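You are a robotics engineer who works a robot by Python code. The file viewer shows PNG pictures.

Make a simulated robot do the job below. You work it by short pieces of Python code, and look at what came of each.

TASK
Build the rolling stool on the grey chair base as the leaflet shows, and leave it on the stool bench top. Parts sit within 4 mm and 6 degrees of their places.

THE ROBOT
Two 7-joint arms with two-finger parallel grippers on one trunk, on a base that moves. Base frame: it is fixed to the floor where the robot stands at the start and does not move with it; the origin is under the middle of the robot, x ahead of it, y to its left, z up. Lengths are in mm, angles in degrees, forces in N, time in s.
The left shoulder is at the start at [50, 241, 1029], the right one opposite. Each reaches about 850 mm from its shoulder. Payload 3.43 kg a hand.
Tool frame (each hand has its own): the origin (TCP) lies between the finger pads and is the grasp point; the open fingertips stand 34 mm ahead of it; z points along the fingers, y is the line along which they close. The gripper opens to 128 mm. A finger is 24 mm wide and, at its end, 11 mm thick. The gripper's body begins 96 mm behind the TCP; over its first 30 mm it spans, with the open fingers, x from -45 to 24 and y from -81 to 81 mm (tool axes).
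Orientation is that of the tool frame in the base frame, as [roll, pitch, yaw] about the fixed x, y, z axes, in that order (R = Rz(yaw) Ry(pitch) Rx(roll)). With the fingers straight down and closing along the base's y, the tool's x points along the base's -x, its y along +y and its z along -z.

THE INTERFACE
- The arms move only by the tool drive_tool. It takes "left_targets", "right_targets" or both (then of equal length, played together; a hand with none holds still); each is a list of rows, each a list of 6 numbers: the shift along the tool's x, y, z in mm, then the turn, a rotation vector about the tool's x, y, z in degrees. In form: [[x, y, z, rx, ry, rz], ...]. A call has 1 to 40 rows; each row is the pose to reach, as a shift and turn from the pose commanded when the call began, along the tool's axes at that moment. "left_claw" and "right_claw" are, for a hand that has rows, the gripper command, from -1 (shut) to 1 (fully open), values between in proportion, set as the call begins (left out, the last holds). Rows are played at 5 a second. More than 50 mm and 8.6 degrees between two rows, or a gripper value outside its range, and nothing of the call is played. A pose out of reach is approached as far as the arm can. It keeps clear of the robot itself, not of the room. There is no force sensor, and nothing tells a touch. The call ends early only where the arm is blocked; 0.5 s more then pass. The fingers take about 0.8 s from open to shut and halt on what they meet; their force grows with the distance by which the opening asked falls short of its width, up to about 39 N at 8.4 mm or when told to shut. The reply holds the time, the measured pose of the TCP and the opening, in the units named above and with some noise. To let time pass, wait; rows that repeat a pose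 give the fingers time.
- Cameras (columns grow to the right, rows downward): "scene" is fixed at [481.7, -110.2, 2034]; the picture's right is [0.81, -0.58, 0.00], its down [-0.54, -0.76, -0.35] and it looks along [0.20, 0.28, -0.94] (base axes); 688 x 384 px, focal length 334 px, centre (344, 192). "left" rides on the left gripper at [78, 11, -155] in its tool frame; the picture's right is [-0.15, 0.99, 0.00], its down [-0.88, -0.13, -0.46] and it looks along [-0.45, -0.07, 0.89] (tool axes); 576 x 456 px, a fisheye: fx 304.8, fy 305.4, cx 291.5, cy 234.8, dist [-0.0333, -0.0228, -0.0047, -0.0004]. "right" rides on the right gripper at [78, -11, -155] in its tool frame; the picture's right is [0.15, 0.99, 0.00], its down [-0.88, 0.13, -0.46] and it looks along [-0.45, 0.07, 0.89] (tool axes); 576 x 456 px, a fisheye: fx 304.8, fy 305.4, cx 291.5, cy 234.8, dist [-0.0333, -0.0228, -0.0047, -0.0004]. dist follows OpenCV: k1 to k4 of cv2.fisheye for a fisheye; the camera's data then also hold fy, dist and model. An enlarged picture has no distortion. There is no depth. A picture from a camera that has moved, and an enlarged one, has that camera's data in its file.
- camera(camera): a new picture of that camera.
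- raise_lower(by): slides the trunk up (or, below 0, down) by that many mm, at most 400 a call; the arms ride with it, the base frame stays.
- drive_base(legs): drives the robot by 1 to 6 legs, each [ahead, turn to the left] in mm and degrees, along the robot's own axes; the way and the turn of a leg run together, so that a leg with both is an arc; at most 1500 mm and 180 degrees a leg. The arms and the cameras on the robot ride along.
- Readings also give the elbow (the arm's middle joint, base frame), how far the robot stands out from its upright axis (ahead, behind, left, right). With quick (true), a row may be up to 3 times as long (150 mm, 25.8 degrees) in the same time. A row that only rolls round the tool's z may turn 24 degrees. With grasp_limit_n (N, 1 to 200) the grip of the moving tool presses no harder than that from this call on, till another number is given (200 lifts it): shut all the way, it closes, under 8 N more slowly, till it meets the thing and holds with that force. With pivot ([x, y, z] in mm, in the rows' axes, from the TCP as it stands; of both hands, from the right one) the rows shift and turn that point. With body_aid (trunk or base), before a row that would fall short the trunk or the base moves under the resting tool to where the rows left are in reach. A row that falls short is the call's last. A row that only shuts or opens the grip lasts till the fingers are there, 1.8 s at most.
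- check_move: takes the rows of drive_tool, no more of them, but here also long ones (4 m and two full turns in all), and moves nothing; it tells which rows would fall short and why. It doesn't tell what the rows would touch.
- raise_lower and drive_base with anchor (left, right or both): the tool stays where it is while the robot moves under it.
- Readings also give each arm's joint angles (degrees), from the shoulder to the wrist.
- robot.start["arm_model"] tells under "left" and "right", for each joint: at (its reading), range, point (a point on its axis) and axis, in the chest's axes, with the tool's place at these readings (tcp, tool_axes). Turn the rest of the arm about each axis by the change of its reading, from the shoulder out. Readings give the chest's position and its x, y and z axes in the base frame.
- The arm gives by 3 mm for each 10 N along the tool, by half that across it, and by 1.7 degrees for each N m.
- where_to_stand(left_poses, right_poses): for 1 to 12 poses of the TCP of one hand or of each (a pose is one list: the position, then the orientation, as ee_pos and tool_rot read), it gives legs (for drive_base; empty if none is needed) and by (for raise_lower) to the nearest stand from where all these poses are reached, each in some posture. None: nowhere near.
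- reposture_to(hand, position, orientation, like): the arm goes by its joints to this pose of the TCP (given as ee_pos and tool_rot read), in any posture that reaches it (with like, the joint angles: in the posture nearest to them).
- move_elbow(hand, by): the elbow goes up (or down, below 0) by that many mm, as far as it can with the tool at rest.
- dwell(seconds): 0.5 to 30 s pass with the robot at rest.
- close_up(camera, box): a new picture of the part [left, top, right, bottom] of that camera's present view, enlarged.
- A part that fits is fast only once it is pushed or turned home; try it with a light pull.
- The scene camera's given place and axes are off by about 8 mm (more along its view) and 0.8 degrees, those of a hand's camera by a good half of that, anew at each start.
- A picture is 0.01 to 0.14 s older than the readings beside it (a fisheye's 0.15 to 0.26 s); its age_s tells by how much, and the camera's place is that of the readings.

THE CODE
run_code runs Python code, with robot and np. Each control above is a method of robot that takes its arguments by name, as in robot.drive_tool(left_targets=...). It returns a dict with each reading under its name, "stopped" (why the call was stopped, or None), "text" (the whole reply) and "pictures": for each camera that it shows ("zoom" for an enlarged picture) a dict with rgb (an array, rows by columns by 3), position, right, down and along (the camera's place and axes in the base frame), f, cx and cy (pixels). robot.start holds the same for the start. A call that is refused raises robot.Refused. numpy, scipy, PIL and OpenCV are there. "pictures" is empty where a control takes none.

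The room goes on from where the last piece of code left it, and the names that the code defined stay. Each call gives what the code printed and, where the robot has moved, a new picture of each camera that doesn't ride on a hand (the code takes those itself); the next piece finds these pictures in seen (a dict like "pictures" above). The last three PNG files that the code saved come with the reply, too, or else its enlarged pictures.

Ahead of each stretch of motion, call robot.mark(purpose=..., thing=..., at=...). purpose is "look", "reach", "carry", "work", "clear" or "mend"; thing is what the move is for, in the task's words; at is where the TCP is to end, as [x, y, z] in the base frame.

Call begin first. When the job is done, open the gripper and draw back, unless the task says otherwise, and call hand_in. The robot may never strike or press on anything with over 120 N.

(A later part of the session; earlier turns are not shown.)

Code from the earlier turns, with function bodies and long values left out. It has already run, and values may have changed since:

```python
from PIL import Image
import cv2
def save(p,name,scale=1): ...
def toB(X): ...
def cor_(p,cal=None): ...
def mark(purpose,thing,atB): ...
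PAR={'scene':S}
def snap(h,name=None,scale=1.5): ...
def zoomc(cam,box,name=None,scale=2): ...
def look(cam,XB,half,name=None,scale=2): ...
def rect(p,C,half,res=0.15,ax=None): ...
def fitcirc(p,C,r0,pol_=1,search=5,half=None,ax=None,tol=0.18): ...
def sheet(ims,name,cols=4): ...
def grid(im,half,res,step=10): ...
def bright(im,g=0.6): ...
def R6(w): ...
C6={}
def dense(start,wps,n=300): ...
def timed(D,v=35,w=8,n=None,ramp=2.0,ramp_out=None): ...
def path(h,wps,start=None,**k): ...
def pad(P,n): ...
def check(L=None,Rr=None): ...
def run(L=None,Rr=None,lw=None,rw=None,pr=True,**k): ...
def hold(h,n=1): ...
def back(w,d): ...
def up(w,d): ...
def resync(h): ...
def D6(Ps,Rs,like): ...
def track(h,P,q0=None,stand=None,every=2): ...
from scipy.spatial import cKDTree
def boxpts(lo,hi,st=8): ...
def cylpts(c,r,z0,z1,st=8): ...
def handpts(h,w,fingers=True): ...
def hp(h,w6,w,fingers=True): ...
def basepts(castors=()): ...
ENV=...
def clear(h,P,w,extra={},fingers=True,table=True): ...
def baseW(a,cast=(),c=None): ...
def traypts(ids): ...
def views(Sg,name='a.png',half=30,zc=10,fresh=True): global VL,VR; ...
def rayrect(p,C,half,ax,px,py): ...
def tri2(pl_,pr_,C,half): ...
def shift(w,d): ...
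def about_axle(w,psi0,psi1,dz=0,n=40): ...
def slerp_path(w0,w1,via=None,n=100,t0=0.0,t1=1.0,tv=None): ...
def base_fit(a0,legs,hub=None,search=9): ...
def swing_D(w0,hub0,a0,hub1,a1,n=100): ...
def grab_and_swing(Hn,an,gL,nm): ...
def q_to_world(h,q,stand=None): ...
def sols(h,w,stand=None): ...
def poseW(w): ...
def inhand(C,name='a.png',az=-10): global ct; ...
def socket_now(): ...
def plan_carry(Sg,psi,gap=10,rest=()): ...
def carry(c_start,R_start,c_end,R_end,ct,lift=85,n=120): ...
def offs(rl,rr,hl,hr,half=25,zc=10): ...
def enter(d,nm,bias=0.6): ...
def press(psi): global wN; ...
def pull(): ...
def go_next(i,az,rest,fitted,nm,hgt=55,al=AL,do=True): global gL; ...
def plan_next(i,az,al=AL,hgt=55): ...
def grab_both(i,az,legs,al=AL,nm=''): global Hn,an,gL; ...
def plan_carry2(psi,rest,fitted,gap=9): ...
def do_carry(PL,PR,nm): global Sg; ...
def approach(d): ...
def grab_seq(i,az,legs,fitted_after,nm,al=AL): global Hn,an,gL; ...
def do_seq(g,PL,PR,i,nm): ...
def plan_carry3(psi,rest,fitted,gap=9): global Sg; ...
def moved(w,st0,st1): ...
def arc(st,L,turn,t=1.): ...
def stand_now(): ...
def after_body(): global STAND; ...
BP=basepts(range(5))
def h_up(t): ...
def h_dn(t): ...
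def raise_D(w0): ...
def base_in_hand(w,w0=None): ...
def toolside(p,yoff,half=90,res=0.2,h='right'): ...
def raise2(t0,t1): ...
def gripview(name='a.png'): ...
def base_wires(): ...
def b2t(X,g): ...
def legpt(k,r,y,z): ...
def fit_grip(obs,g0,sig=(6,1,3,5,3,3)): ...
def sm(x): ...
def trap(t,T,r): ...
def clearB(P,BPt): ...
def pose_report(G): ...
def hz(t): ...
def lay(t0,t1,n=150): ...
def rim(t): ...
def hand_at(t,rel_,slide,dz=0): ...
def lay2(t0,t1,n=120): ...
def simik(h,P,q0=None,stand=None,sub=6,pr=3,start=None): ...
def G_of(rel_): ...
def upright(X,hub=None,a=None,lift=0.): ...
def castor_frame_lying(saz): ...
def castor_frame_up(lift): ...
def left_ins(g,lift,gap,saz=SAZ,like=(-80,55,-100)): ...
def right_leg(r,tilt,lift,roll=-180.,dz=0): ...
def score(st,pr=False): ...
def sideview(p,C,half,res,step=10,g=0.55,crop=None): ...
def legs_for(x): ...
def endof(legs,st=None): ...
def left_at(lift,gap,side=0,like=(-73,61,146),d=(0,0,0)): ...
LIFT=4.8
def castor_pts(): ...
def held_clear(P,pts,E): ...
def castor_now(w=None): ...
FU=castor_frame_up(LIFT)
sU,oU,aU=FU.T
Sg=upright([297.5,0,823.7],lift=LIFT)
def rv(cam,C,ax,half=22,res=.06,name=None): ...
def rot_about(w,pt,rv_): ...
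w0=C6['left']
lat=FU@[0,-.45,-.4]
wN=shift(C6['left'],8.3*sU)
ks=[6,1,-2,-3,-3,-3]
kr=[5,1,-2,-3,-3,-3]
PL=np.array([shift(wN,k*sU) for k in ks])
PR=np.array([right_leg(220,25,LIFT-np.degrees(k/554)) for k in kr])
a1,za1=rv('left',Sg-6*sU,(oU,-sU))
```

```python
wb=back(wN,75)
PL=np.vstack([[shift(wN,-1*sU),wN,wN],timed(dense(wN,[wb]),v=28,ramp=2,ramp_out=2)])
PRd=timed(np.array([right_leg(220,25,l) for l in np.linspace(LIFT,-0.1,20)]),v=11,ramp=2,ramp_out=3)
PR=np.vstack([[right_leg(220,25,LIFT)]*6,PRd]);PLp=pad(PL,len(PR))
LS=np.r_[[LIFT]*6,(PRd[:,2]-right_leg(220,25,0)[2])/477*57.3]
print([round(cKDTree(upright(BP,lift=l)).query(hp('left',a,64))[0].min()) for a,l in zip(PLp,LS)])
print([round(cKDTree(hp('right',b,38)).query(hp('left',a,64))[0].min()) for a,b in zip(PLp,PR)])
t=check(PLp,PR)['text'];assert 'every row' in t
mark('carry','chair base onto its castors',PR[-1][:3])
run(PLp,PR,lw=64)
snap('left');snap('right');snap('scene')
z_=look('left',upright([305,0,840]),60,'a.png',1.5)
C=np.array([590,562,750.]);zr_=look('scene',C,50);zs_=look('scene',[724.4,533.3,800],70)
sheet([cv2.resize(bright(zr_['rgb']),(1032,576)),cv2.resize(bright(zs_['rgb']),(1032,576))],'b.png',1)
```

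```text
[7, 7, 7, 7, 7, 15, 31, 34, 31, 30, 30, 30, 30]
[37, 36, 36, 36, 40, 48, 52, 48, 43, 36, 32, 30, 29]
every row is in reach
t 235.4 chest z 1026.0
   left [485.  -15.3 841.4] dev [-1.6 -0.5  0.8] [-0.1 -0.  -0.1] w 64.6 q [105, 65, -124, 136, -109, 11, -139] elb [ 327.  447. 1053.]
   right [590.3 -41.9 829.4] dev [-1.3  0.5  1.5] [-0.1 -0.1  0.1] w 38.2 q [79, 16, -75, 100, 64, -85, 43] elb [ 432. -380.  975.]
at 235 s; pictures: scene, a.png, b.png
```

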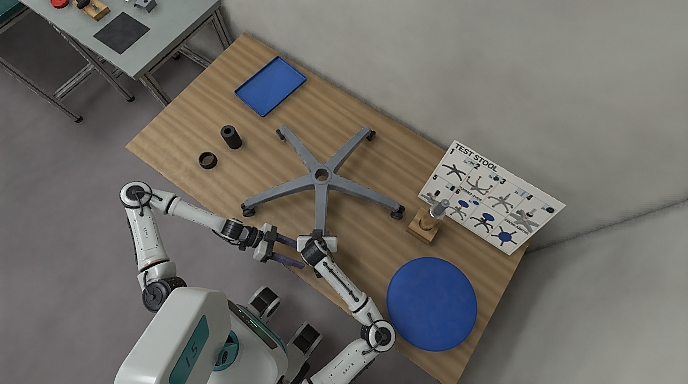

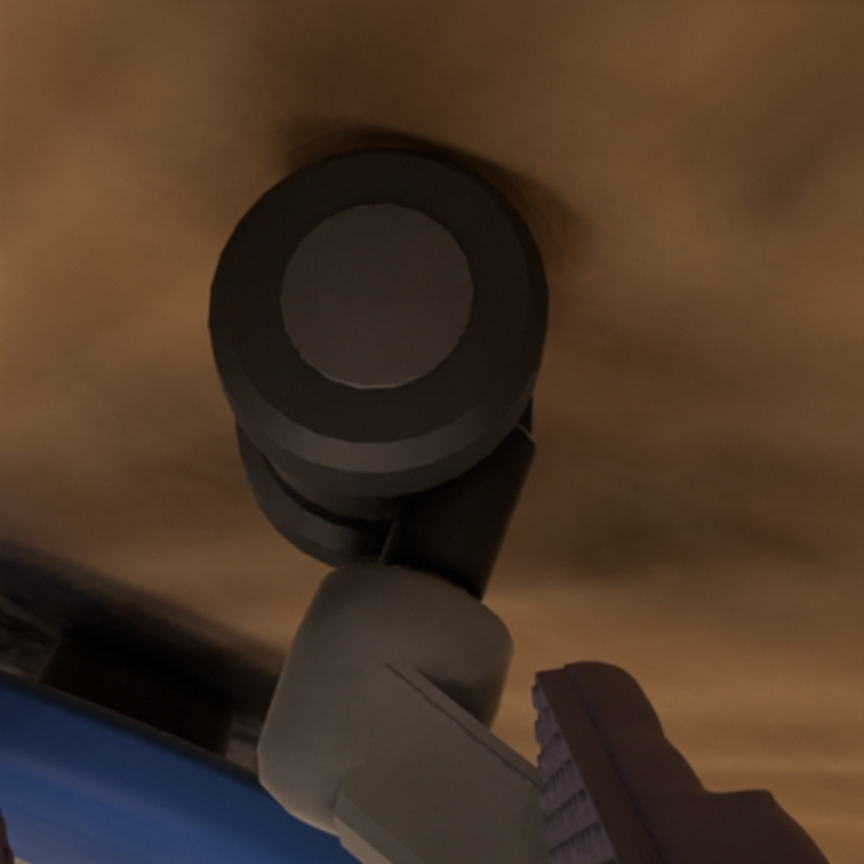

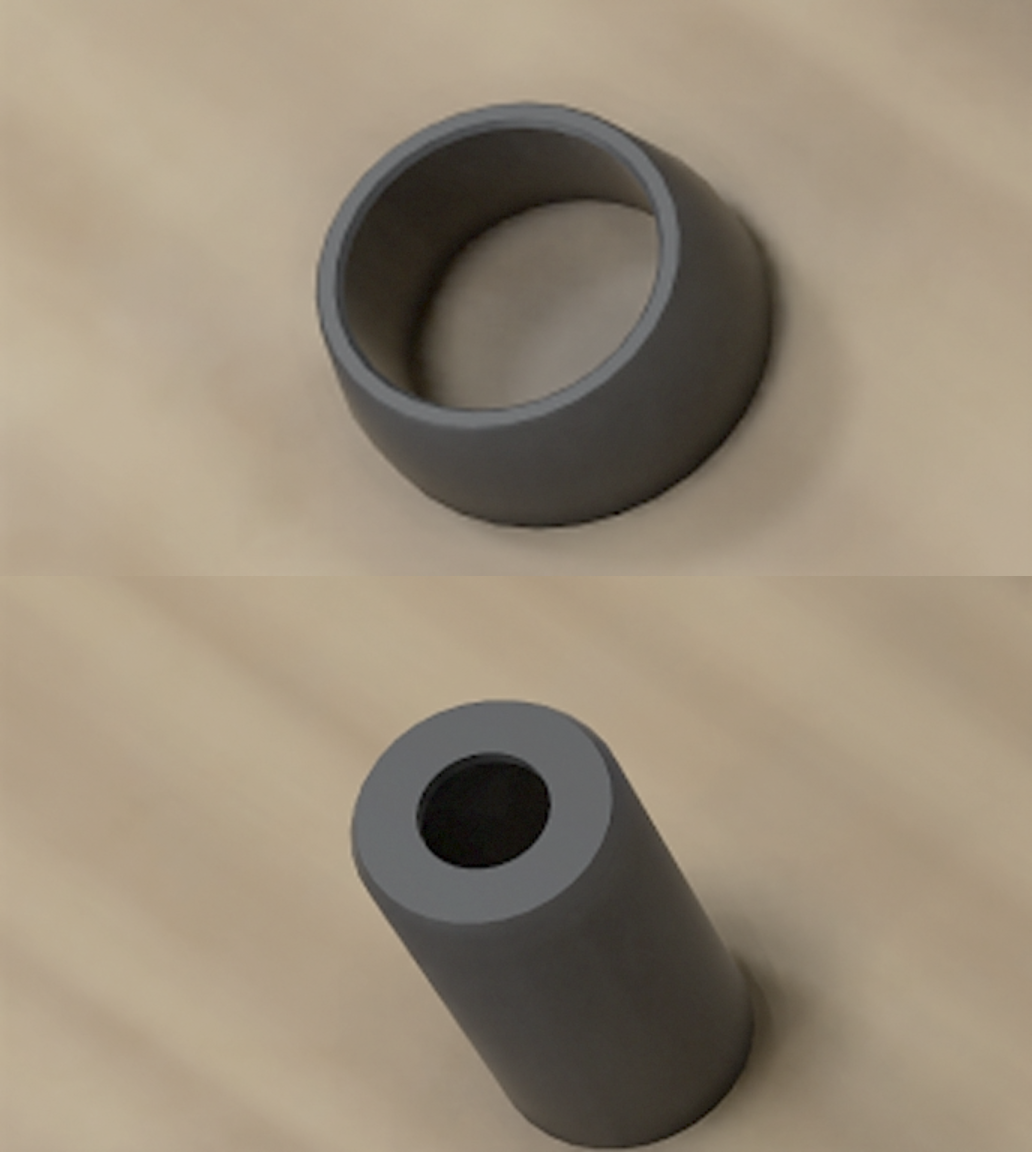

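```python
def two_level(p,C,ztop,rtop,rbot,name):
    ims=[]
    for z_,r_ in((ztop,rtop),(720,rbot)):
        im,_=rect(p,[C[0],C[1],z_],45,.125);im=grid(bright(im),45,.125,10)
        cv2.circle(im,(360,360),int(r_/.125),(255,0,0),1,cv2.LINE_AA);ims.append(im)
    sheet(ims,name,2)
two_level(zr_,[590,562],750,30,33,'a.png');two_level(zs_,[724.4,533.3],824,29,31,'b.png')
gL=np.array([870,-338,900,-8,90,0.]);preL=back(gL,110)
gRing=back(np.array([590,562,742,-25,60,0.]),22);preR=up(back(gRing,75),25)
PR=timed(dense(C6['right'],[back(C6['right'],70),np.array([620,-150,960,15,50,-130.]),np.array([700,-280,930,-4,80,-40.]),preL]),v=35,w=8.2)
PL=timed(dense(C6['left'],[np.array([480,120,930,-65,60,110.]),np.array([500,420,880,-40,60,35.]),preR]),v=38,w=8.2)
print(len(PL),len(PR));ENV['base']=upright(BP)
clear('left',PL,80);clear('right',PR,80)
simik('left',PL);simik('right',PR)
```

```text
24 31
left {'sleeve': (130, 20), 'ring': (52, 22), 'lift': (396, 0), 'seat': (313, 0), 'block': (396, 0), 'leaflet': (490, 0), 'base': (36, 0), 'bench': (68, 23)}
right {'sleeve': (511, 0), 'ring': (520, 0), 'lift': (61, 30), 'seat': (40, 30), 'block': (111, 30), 'leaflet': (173, 30), 'base': (19, 1), 'bench': (80, 0)}
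0 [110, 66, -127, 136, -100, 11, -144] elb [ 319.  452. 1061.] err 0.0
3 [122, 87, -122, 139, -67, 31, -151] elb [ 222.  490. 1033.] err 0.0
6 [126, 103, -116, 136, -60, 48, -138] elb [148. 492. 985.] err 0.0
9 [123, 114, -111, 130, -57, 58, -126] elb [ 99. 480. 958.] err 0.0
12 [120, 120, -107, 122, -55, 62, -113] elb [ 70. 470. 951.] err 0.0
15 [117, 121, -106, 110, -52, 63, -102] elb [ 58. 466. 954.] err 0.0
18 [114, 120, -107, 95, -49, 63, -91] elb [ 62. 470. 962.] err 0.0
21 [115, 114, -114, 75, -41, 63, -84] elb [ 90. 480. 970.] err 0.0
23 [117, 111, -119, 66, -37, 63, -82] elb [107. 485. 972.] err 0.0
0 [80, 16, -74, 101, 65, -86, 43] elb [ 430. -382.  978.] err 0.0
3 [86, 20, -67, 107, 72, -93, 50] elb [ 425. -408. 1012.] err 0.0
6 [85, 26, -63, 113, 66, -93, 71] elb [ 413. -434. 1008.] err 0.0
9 [81, 29, -60, 118, 56, -92, 93] elb [ 403. -451.  992.] err 0.0
12 [75, 32, -58, 122, 44, -91, 113] elb [ 389. -466.  966.] err 0.0
15 [67, 35, -54, 125, 31, -89, 133] elb [ 371. -477.  933.] err 0.0
18 [58, 36, -50, 126, 18, -85, 152] elb [ 349. -482.  896.] err 0.0
21 [47, 35, -44, 124, 5, -79, 172] elb [ 324. -478.  857.] err 0.0
24 [27, 16, -22, 120, -9, -66, 172] elb [ 284. -388.  767.] err 0.0
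27 [21, -4, -5, 111, -13, -46, 172] elb [ 265. -281.  742.] err 0.0
30 [22, -13, 5, 103, -8, -34, 172] elb [ 271. -236.  752.] err 0.0
at 235 s; pictures: a.png, b.png
```

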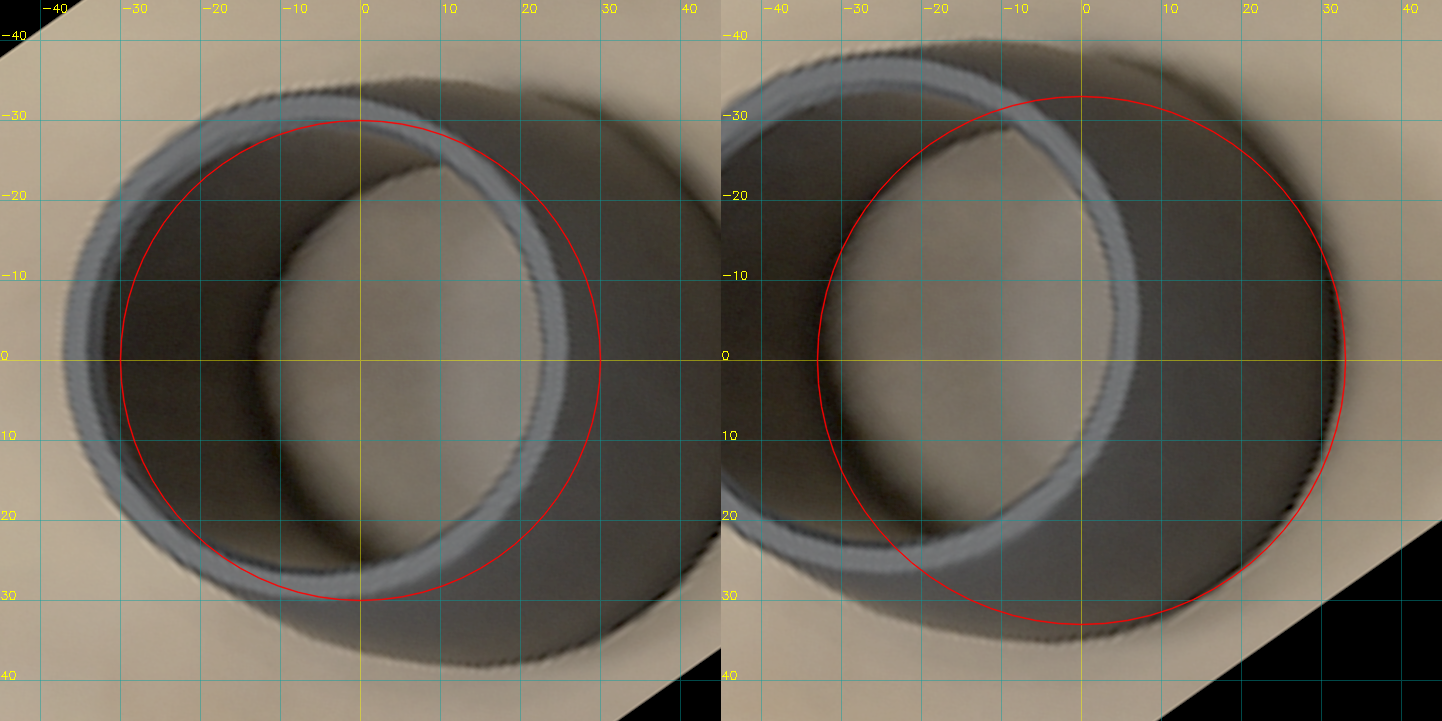

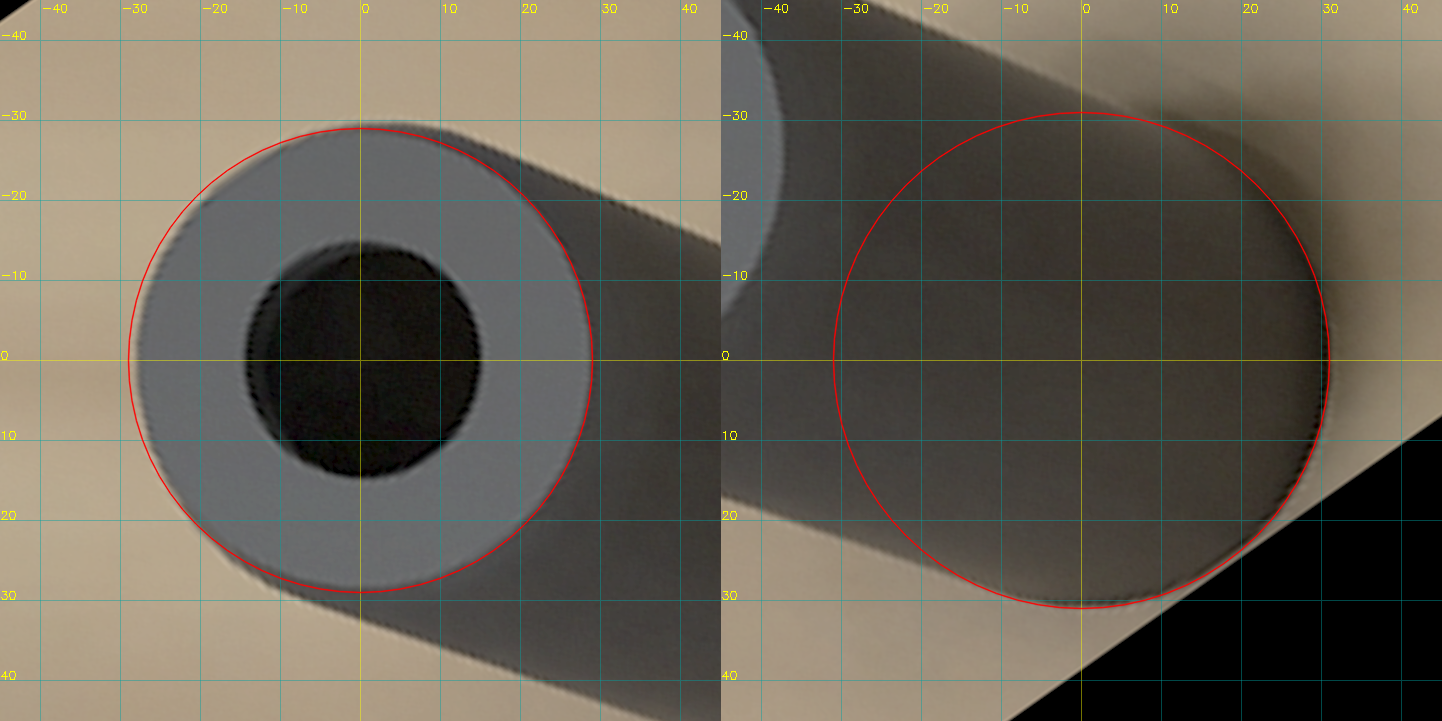

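```python
gL=np.array([870,-338,900,-8,90,-360.]);preL=back(gL,120)
wb=back(C6['right'],75);wb[5]-=4
PR=timed(dense(C6['right'],[wb,np.array([600,-170,945,17,50,-245.]),np.array([690,-285,930,0,78,-320.]),preL]),v=35,w=8.4)
PR=np.vstack([hold('right',1),PR])
RC=np.array([592,565.3,741.]);gRing=back(np.r_[RC,-25,60,0.],22);preR=up(back(gRing,75),25)
PL=timed(dense(C6['left'],[np.array([490,120,925,-65,60,110.]),np.array([510,420,880,-40,60,35.]),preR]),v=38,w=8.2)
print(len(PL),len(PR));clear('left',PL,84);clear('right',PR,80)
qL=simik('left',PL,pr=8);qR=simik('right',PR,pr=4)
hubL=np.array([773.5,81.7,1068,22,90,-360.])
P=timed(dense(preL,[gL,up(gL,100),shift(gL,[-10,40,185]),hubL,up(hubL,-100)]));print('R');qR2=simik('right',P,q0=qR,start=preL,pr=5)
waitL=np.array([640,300,1040,-55,60,0.]);topL=back(np.array([773.5,81.7,1150,-45,60,0.]),22)
gS=back(np.array([724.4,533.3,800,-15,70,0.]),15)
P=timed(dense(preR,[gRing,up(gRing,100),waitL,topL,up(topL,-245),back(up(topL,-245),80),np.array([620,400,950,-30,65,0.]),gS,up(gS,150),up(topL,100),up(topL,-160)]));print('L');qL2=simik('left',P,q0=qL,start=preR,pr=5)
check(PL,PR)
```

```text
24 26
left {'sleeve': (124, 20), 'ring': (52, 23), 'lift': (396, 0), 'seat': (312, 0), 'block': (396, 0), 'leaflet': (488, 0), 'base': (36, 0), 'bench': (67, 23)}
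right {'sleeve': (508, 0), 'ring': (517, 0), 'lift': (70, 25), 'seat': (40, 25), 'block': (113, 25), 'leaflet': (183, 25), 'base': (19, 2), 'bench': (72, 0)}
0 [110, 66, -127, 136, -100, 11, -144] elb [ 320.  452. 1061.] err 0.0
8 [124, 109, -114, 131, -57, 53, -131] elb [123. 487. 972.] err 0.0
16 [116, 119, -107, 105, -51, 62, -98] elb [ 66. 471. 961.] err 0.0
23 [117, 110, -120, 65, -36, 63, -83] elb [111. 486. 975.] err 0.0
0 [79, 15, -75, 100, 65, -85, 43] elb [ 430. -381.  974.] err 0.0
4 [87, 22, -68, 108, 74, -92, 34] elb [ 423. -413. 1017.] err 0.0
8 [88, 37, -70, 122, 62, -84, 9] elb [ 383. -484. 1023.] err 0.0
12 [88, 48, -77, 129, 44, -75, -15] elb [ 342. -529. 1020.] err 0.0
16 [87, 54, -88, 128, 21, -67, -37] elb [ 316. -549. 1014.] err 0.0
20 [87, 53, -98, 120, -1, -65, -54] elb [ 322. -545. 1009.] err 0.0
24 [86, 46, -107, 106, -16, -67, -68] elb [ 350. -520. 1002.] err 0.0
25 [86, 45, -108, 105, -17, -68, -69] elb [ 352. -518. 1002.] err 0.0
R
0 [86, 44, -108, 103, -17, -66, -69] elb [ 355. -515. 1002.] err 0.0
5 [91, 33, -106, 75, -9, -48, -70] elb [ 394. -468. 1023.] err 0.0
10 [106, 29, -104, 80, 12, -53, -86] elb [ 397. -447. 1098.] err 0.0
15 [106, 16, -102, 84, 13, -57, -84] elb [ 422. -385. 1104.] err 0.0
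20 [104, 1, -99, 76, 12, -51, -83] elb [ 437. -301. 1097.] err 0.0
25 [92, -3, -104, 73, -4, -51, -74] elb [ 445. -279. 1032.] err 0.0
L
0 [118, 109, -123, 64, -35, 62, -84] elb [116. 486. 974.] err 0.0
5 [121, 104, -123, 67, -38, 58, -76] elb [142. 491. 985.] err 0.0
10 [121, 98, -106, 78, -47, 71, -60] elb [ 168.  494. 1006.] err 0.0
15 [123, 84, -104, 85, -43, 69, -51] elb [ 234.  487. 1049.] err 0.0
20 [127, 62, -104, 84, -49, 56, -28] elb [ 316.  440. 1118.] err 0.0
25 [125, 48, -108, 80, -56, 44, -15] elb [ 365.  390. 1145.] err 0.0
30 [110, 54, -115, 92, -64, 22, -17] elb [ 371.  410. 1085.] err 0.0
35 [120, 81, -114, 107, -63, 35, -25] elb [ 249.  483. 1050.] err 0.0
40 [123, 104, -111, 103, -60, 47, -39] elb [146. 492. 988.] err 0.0
45 [131, 95, -142, 77, -23, 32, -77] elb [ 188.  493. 1003.] err 0.0
50 [137, 87, -147, 68, -18, 33, -74] elb [ 218.  491. 1032.] err 0.0
55 [154, 82, -141, 74, -49, 45, -39] elb [ 226.  486. 1070.] err 0.0
60 [154, 64, -137, 75, -43, 48, -28] elb [ 265.  450. 1152.] err 0.0
65 [146, 42, -128, 62, -32, 55, -26] elb [ 324.  368. 1219.] err 0.0
70 [141, 38, -127, 70, -31, 46, -26] elb [ 347.  352. 1213.] err 0.0
75 [132, 47, -133, 89, -37, 24, -30] elb [ 357.  388. 1162.] err 0.0
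76 [131, 47, -133, 89, -37, 23, -30] elb [ 358.  389. 1159.] err 0.0
every row is in reach
at 235 s; pictures: scene
```

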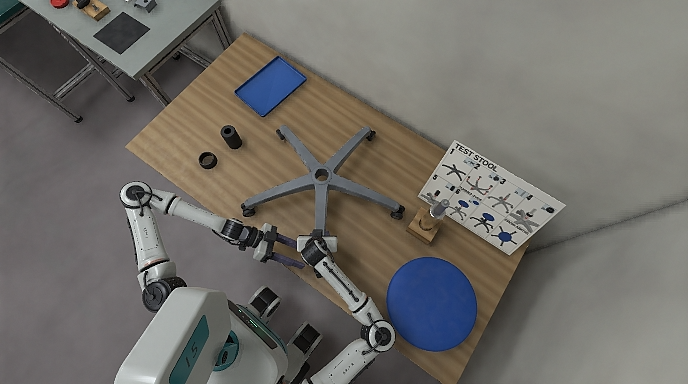

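```python
n=len(PR)+2
mark('reach','gas lift',gL[:3])
PRx=pad(np.vstack([hold('right',1),PR]),n+1)
run(pad(PL,n+1),PRx,lw=92,rw=80)
C6['right'][5]+=360
snap('left');snap('right');snap('scene')
save(PAR['right'],'c.png',1.5)
zr_=look('left',[592,565,740],55);two_level(zr_,[592,565.3],753.5,31.5,35.5,'a.png')
zl_=look('right',[870,-338,940],150);im,rt=sideview(zl_,[870,-338,930],150,.3,10);Image.fromarray(im).save('b.png');print(rt,toB(cor_(zl_)['position']),toB(cor_(zr_)['position']))
```

```text
t 242.1 chest z 1021.9
   left [516.  600.1 815.5] dev [ 0.2 -0.7  1. ] [ 0.1  0.2 -0. ] w 92.3 q [108, 109, -116, 65, -30, 62, -86] elb [110. 488. 987.]
   right [ 751.1 -322.   900.4] dev [-0.1 -0.7  0.4] [-0.   0.1  0.1] w 79.6 q [87, 46, -108, 106, -16, -68, -69] elb [ 355. -521. 1004.]
[-0.2 -1.   0. ] [ 599.1 -285.5  981.2] [427.4 626.5 947.5]
at 242 s; pictures: scene, c.png, a.png, b.png
```

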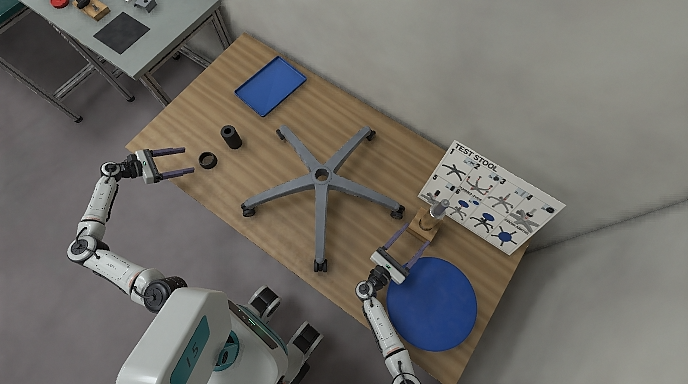

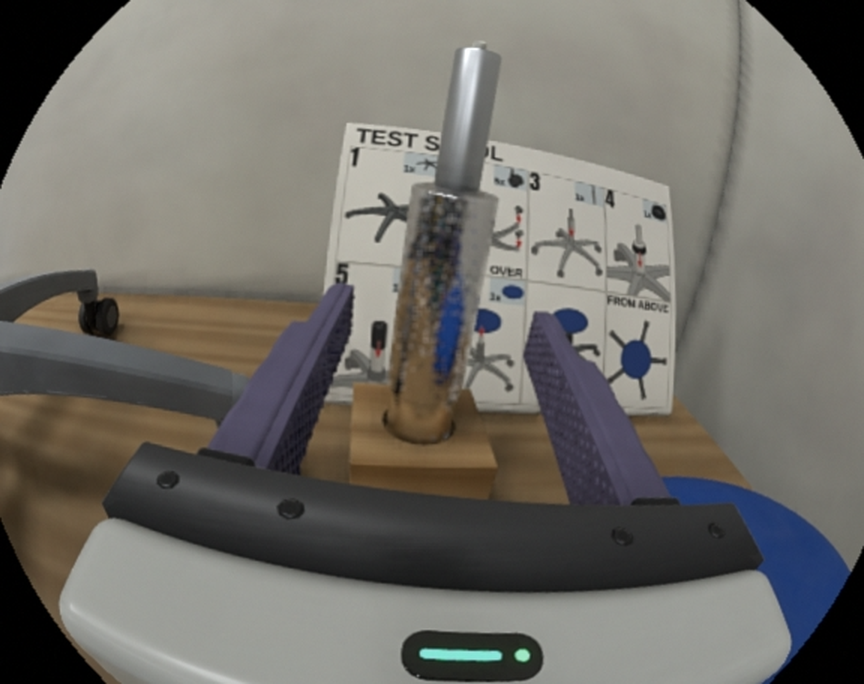

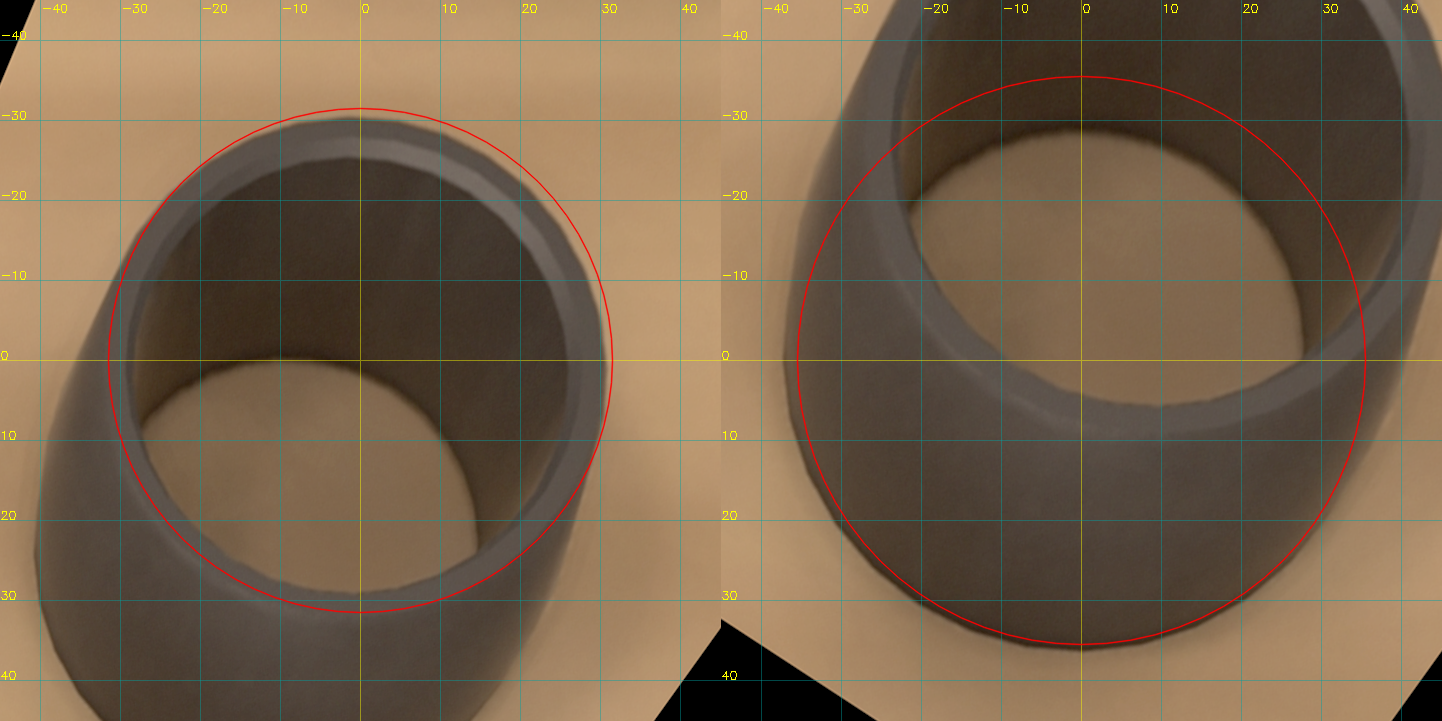

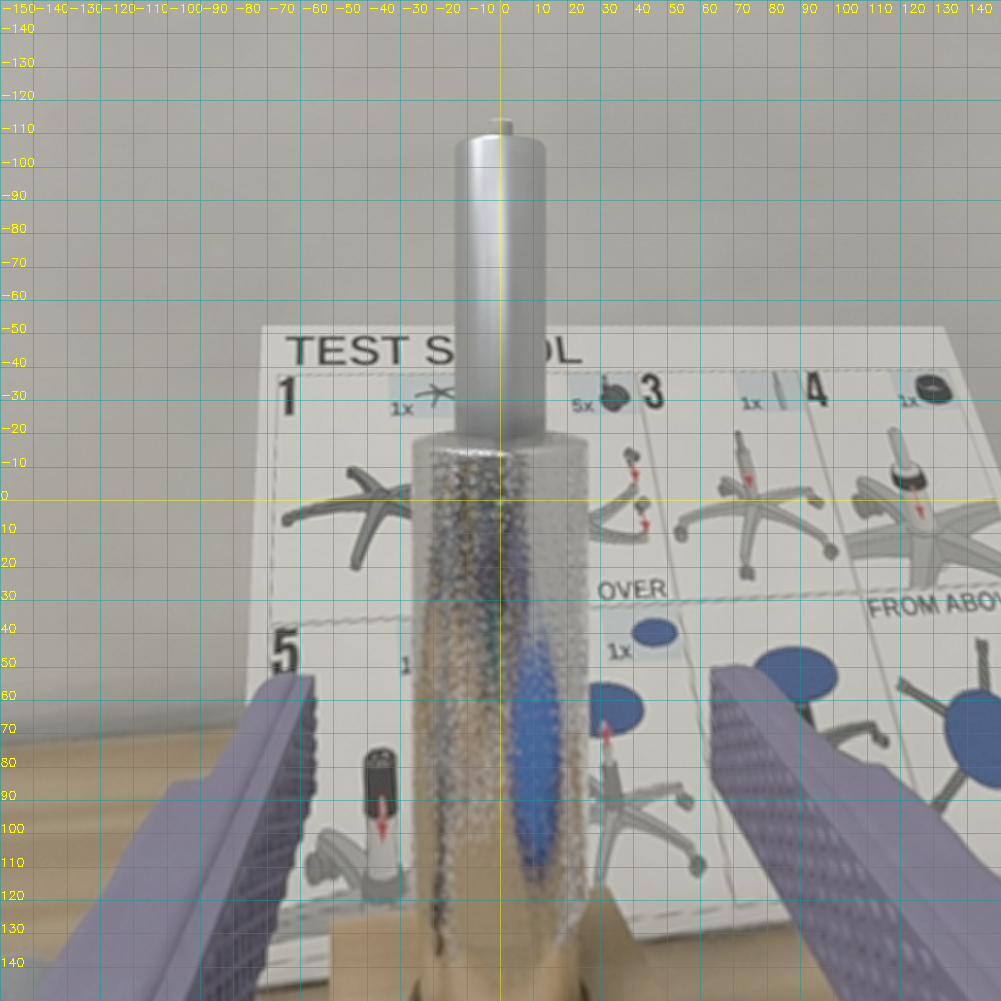

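```python
za=zoomc('right',[345,105,455,215]);zb=zoomc('right',[205,165,305,265]);zc=zoomc('right',[300,170,455,285])
sheet([cv2.resize(x['rgb'],(700,700)) for x in (za,zb)],'a.png',2);save(zc,'b.png',1.5)
zt=look('scene',[870,-338,1037],45);Xk,r_,e,vis=fitcirc(zt,[870,-338,1037],13.2,-1,6);print(Xk,r_,e)
zh=look('scene',[773.5,81.7,881],50);Xh,r_,e,vis2=fitcirc(zh,[773.5,81.7,881.2],24.9,1,6);print(Xh,r_,e)
Xr,r_,e,vis3=fitcirc(zr_,[591.4,565.8,753],31,1,3,tol=.06);print(Xr,r_,e)
sheet([vis,vis2,vis3],'c.png',3)
```

```text
[ 866.6 -342.1 1037. ] 11.982976125879725 1.0266781694744238
[772.6  82.  881.2] 24.888076002735158 0.06118919415207982
[591.  566.2 753. ] 31.887928165123764 0.06818009225192612
at 242 s; pictures: a.png, b.png, c.png
```

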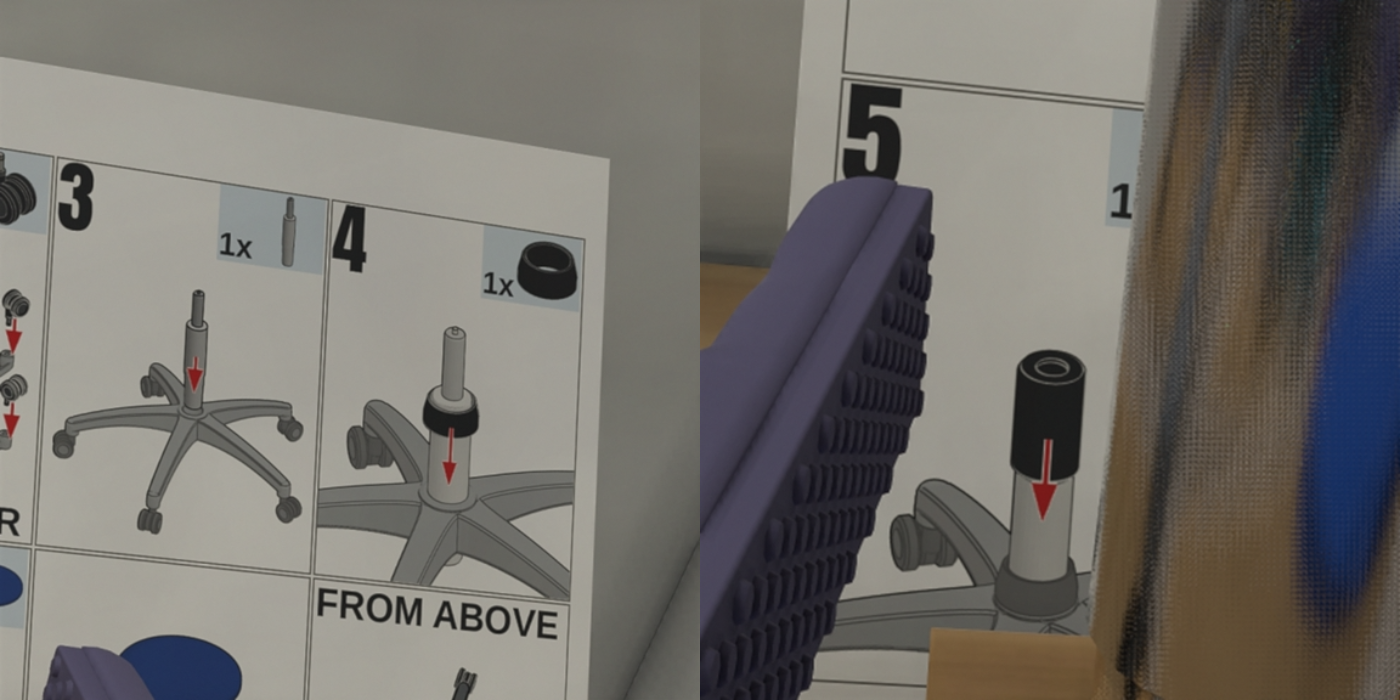

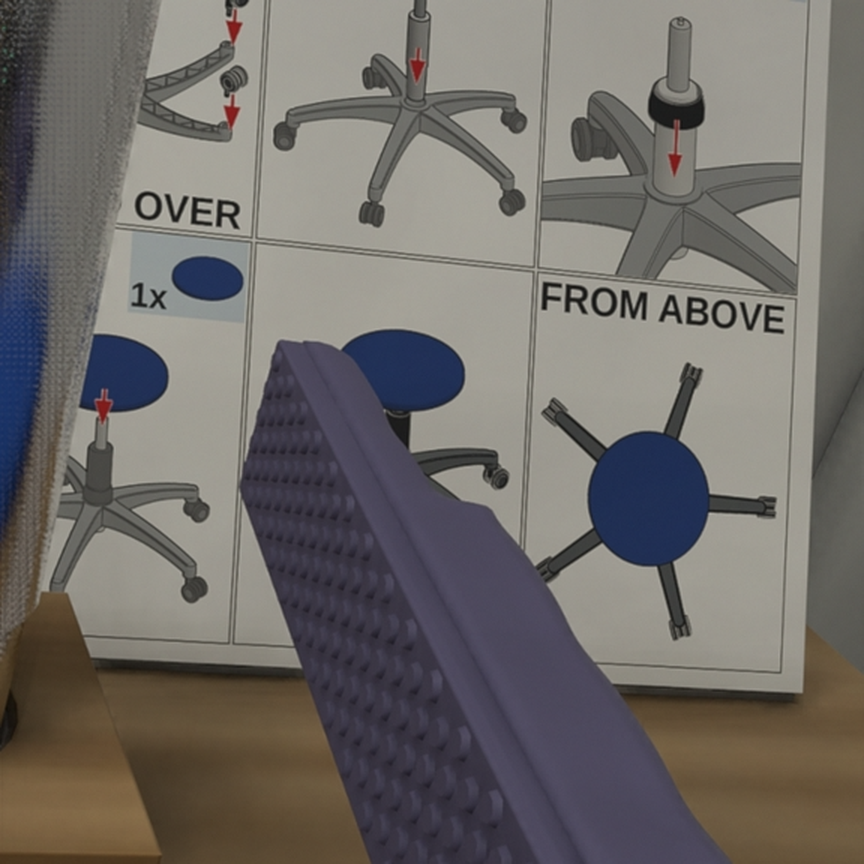

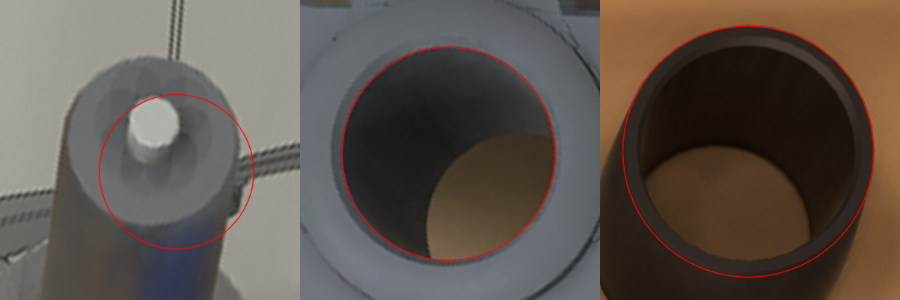

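```python
HB=np.array([772.6,82,0.]);ENV['base']=upright(BP)
gL=np.array([871,-338.3,900,-8,90,0.]);RC=np.array([591.2,566,741.5]);gRing=back(np.r_[RC,-25,60,0.],22)
PL=path('left',[up(back(gRing,30),8),gRing],v=28,ramp_out=3);PR=path('right',[gL],n=len(PL),ramp_out=3)
ENV['ring']=cylpts(RC,36,720,753);clear('left',PL,92);clear('right',PR,80)
t=check(PL,PR)['text'];assert 'every row' in t
mark('reach','gas lift and collar',gL[:3])
run(PL,PR,pr=False);run(hold('left'),hold('right'),lw=64,rw=0)
snap('left');snap('right')
zr_=look('left',RC,55,'a.png',1.2);save(PAR['right'],'b.png',1.5)
```

```text
left {'sleeve': (90, 5), 'ring': (10, 5), 'lift': (832, 5), 'seat': (850, 5), 'block': (832, 5), 'leaflet': (840, 5), 'base': (205, 5), 'bench': (5, 5)}
right {'sleeve': (733, 0), 'ring': (764, 0), 'lift': (15, 5), 'seat': (40, 0), 'block': (86, 5), 'leaflet': (63, 5), 'base': (77, 5), 'bench': (125, 0)}
every row is in reach
t 245.1 chest z 1023.0
   left [573.1 573.7 752.6] dev [-0.8 -0.3  0.1] [ 0.1  0.1 -0. ] w 71.7 q [108, 96, -138, 61, -4, 51, -102] elb [ 174.  492. 1004.]
   right [ 870.4 -337.8  900.2] dev [-0.6  0.5  0.2] [-0.2  0.1  0.1] w 52.5 q [86, 32, -106, 73, -16, -48, -65] elb [ 398. -461.  999.]
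at 245 s; pictures: scene, a.png, b.png
```

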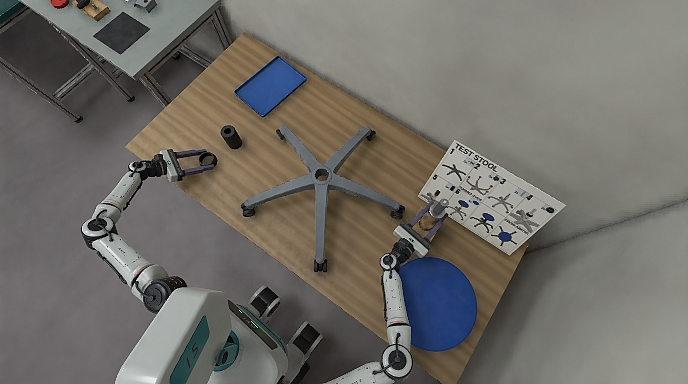

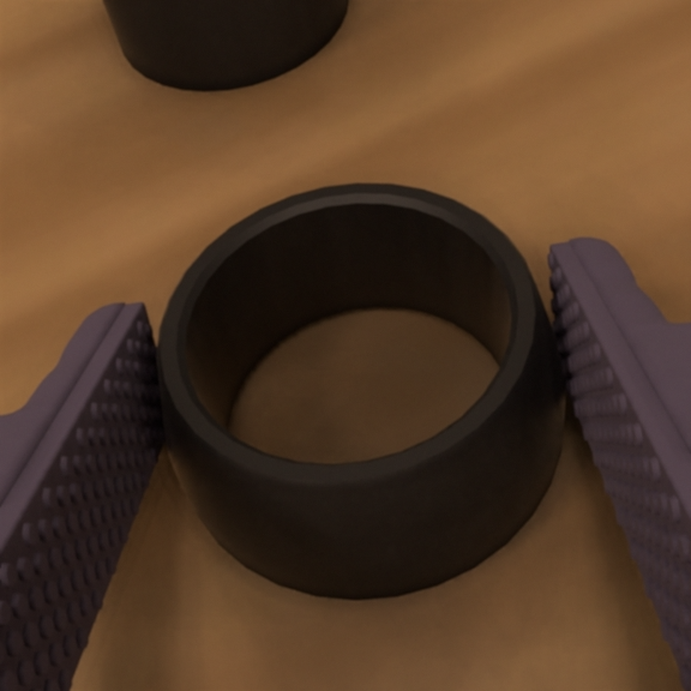

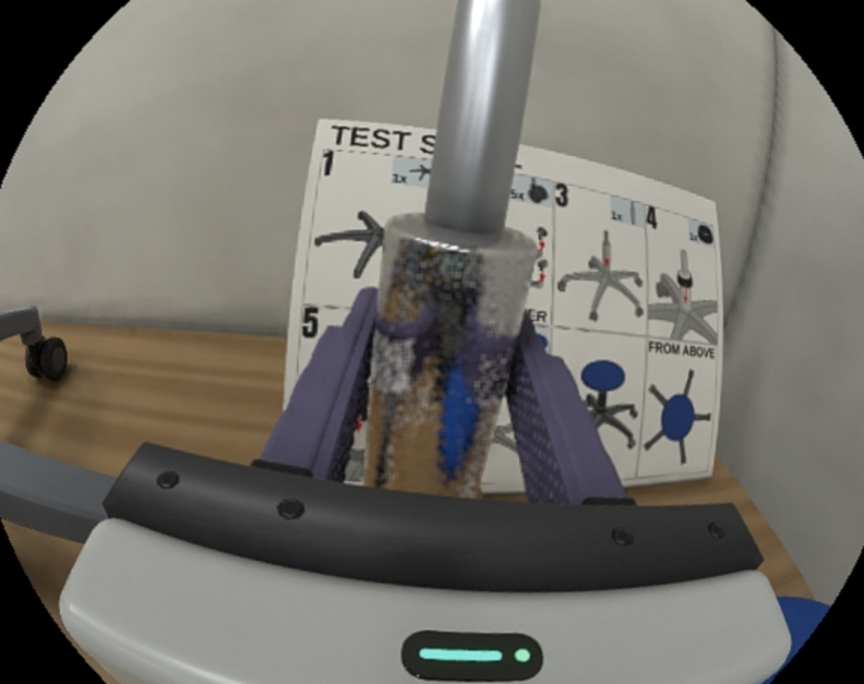

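```python
w0=C6['right'];hubL=np.array([772.6,82,900+178,20,90,0.])
Dv=np.array([up(w0,k) for k in np.linspace(0,70,40)])
Dc=dense(up(w0,60),[up(w0,70),shift(w0,[-3,14,120]),np.array([835,-200,1068,1,90,0.]),np.array([795,-20,1084,14,90,0.]),hubL])
PR=timed(np.vstack([Dv[Dv[:,2]<w0[2]+60],Dc]),v=30,ramp=4,ramp_out=4)
LPt=(np.vstack([cylpts([0,0],24,722,815),cylpts([0,0],26.3,815,948),cylpts([0,0],14,948,1044)])-[0,0,900])@R6(w0)
ENV.pop('lift');ENV.pop('ring')
print(held_clear(PR[6:],LPt,ENV),PR[:7,:3].round())
waitL=np.array([650,264,960,-56,60,0.])
PL=timed(dense(C6['left'],[up(C6['left'],45),np.array([590,480,900,-35,60,0.]),waitL]),v=30,n=len(PR)-2,ramp=3,ramp_out=3)
RPt=(cylpts(RC,36,720,753)-C6['left'][:3])@R6(C6['left'])
print(held_clear(PL,RPt,ENV));clear('left',PL,72);clear('right',PR,53)
n=len(PR)+1;PL=pad(PL,n);PR=pad(PR,n)
t=check(PL,PR)['text'];assert 'every row' in t
mark('carry','gas lift',hubL[:3])
run(PL,PR)
snap('left','c.png');snap('right');snap('scene')
zh_=look('left',[772.6,82,905],65,'a.png',1.5)
zl_=look('right',[772.6,82,1100],70);im,rt=sideview(zl_,[772.6,82,1100],70,.15,10);Image.fromarray(im).save('b.png');print(rt)
```

```text
{'sleeve': 407, 'seat': 127, 'block': 78, 'leaflet': 85, 'base': 19} [[ 871. -338.  904.]
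 [ 871. -338.  915.]
 [ 871. -338.  933.]
 [ 871. -338.  959.]
 [ 871. -336.  988.]
 [ 869. -327. 1015.]
 [ 864. -307. 1035.]]
{'sleeve': 63, 'seat': 567, 'block': 545, 'leaflet': 540, 'base': 69}
left {'sleeve': (71, 6), 'seat': (569, 20), 'block': (560, 20), 'leaflet': (561, 20), 'base': (81, 20), 'bench': (9, 0)}
right {'sleeve': (437, 22), 'seat': (44, 0), 'block': (89, 0), 'leaflet': (65, 3), 'base': (79, 0), 'bench': (129, 0)}
every row is in reach
t 250.8 chest z 1024.9
   left [650.3 263.6 960.5] dev [ 0.3 -0.4  0.5] [-0.1 -0.   0.1] w 71.7 q [96, 84, -88, 94, -44, 56, -53] elb [ 243.  486. 1032.]
   right [ 774.2   82.2 1078.2] dev [1.6 0.2 0.2] [ 0.   0.1 -0.2] w 52.5 q [104, -4, -98, 73, 12, -52, -85] elb [ 438. -275. 1094.]
[ 0.2 -1.   0. ]
at 251 s; pictures: scene, c.png, a.png, b.png
```

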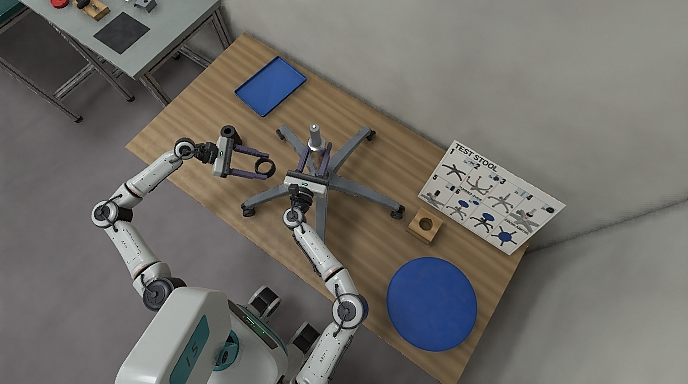

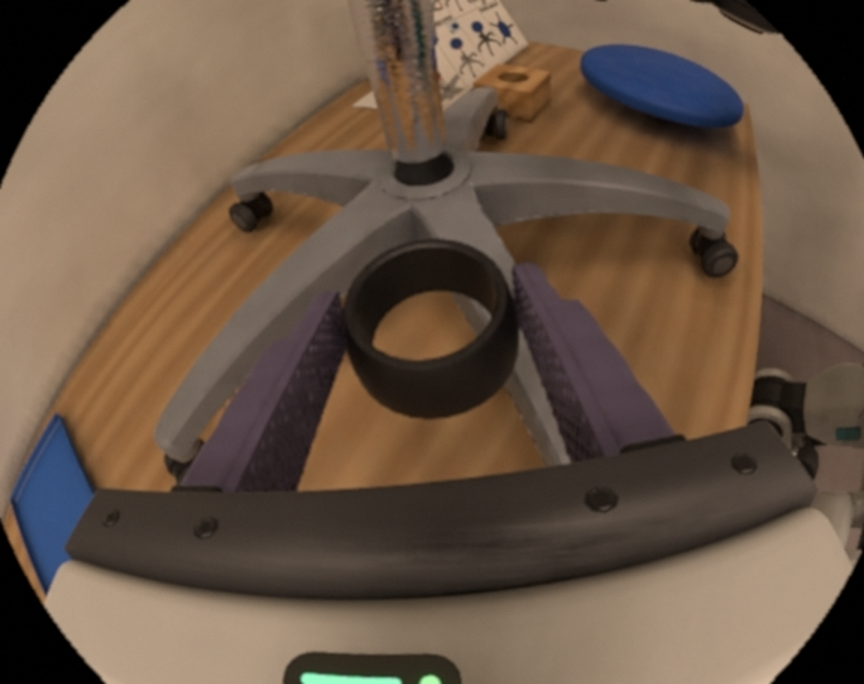

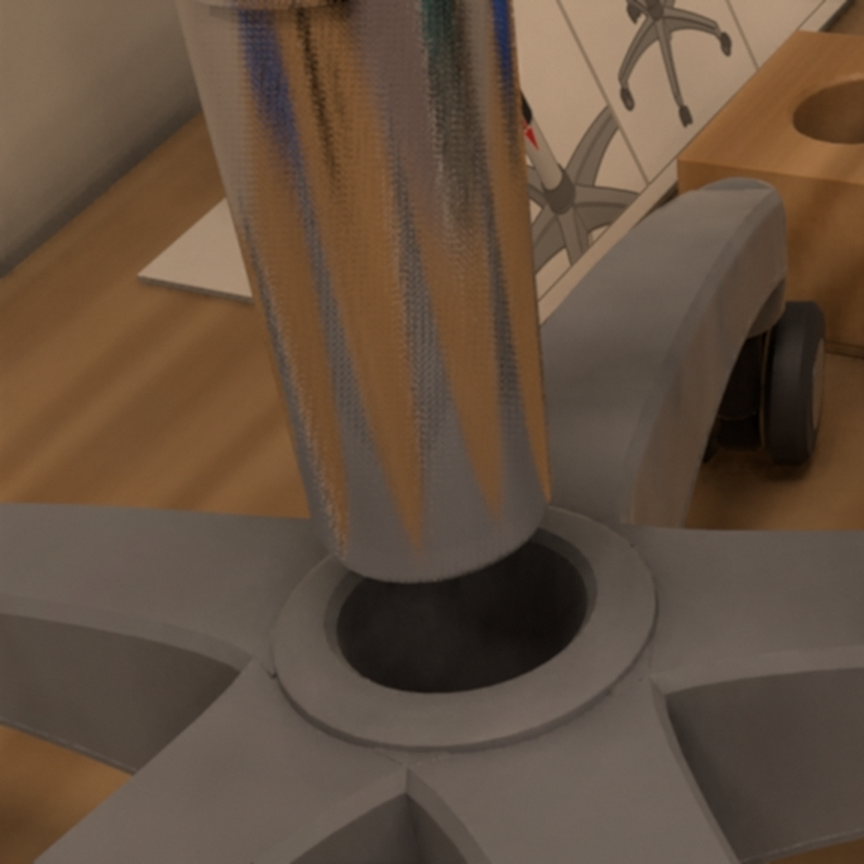

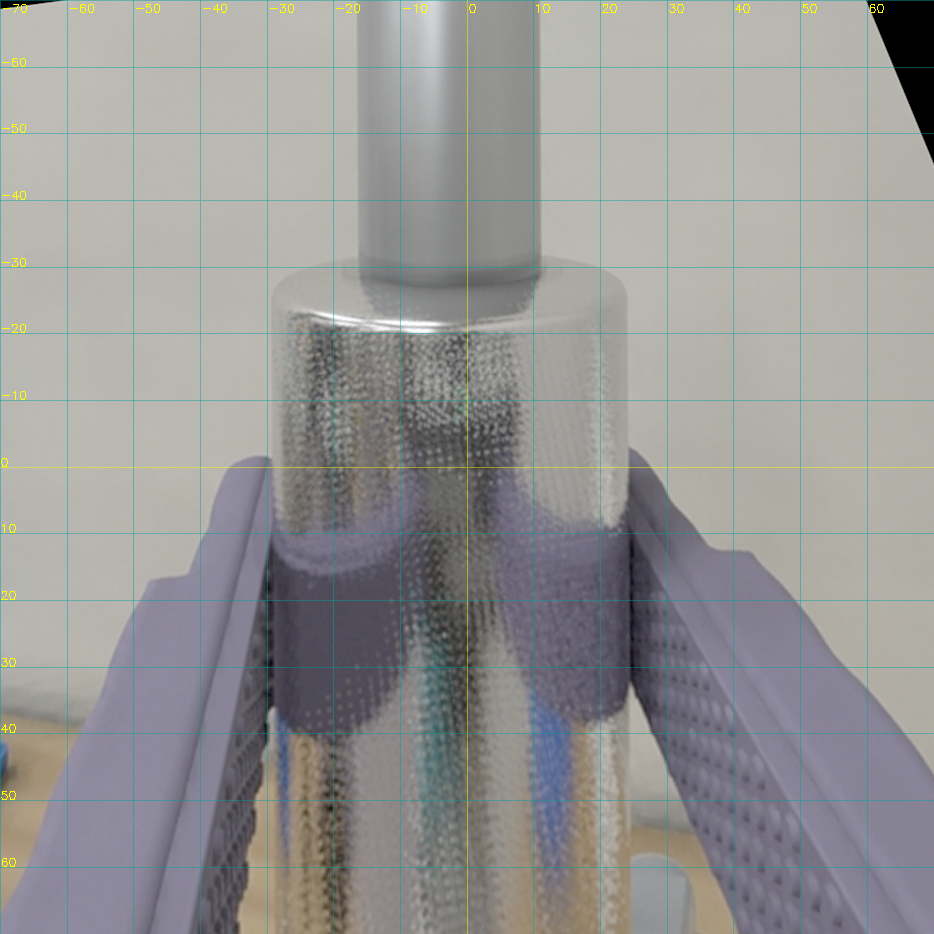

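```python
zh_=look('left',[772.6,82,930],85)
im,rt=sideview(zh_,[772.6,82,930],75,.125,10);Image.fromarray(im).save('a.png');print(rt,toB(cor_(zh_)['position']))
zh2=look('left',[772.6,82,890],48)
ims=[]
for z_,rr_ in((881.2,(27,36.5)),(903,(22,))):
    im,_=rect(zh2,[772.6,82,z_],42,.12);im=grid(bright(im),42,.12,10)
    for r_ in rr_: cv2.circle(im,(350,350),int(r_/.12),(255,0,0),1,cv2.LINE_AA)
    ims.append(im)
sheet(ims,'b.png',2)
zt=look('scene',[772.6,82,1180],75);ims=[]
for z_,r_ in((1215,13.5),(1126,26.2)):
    im,_=rect(zt,[772.6,82,z_],35,.1);im=grid(bright(im),35,.1,10);cv2.circle(im,(350,350),int(r_/.1),(255,0,0),1,cv2.LINE_AA);ims.append(im)
sheet(ims,'c.png',2)
print(toB(PAR['right']['tool'][0]),toB(PAR['left']['tool'][0]))
```

```text
[-0.8 -0.6  0. ] [ 587.5  332.6 1092. ]
[ 773.3   84.4 1077.8] [649.6 264.5 959.2]
at 251 s; pictures: a.png, b.png, c.png
```

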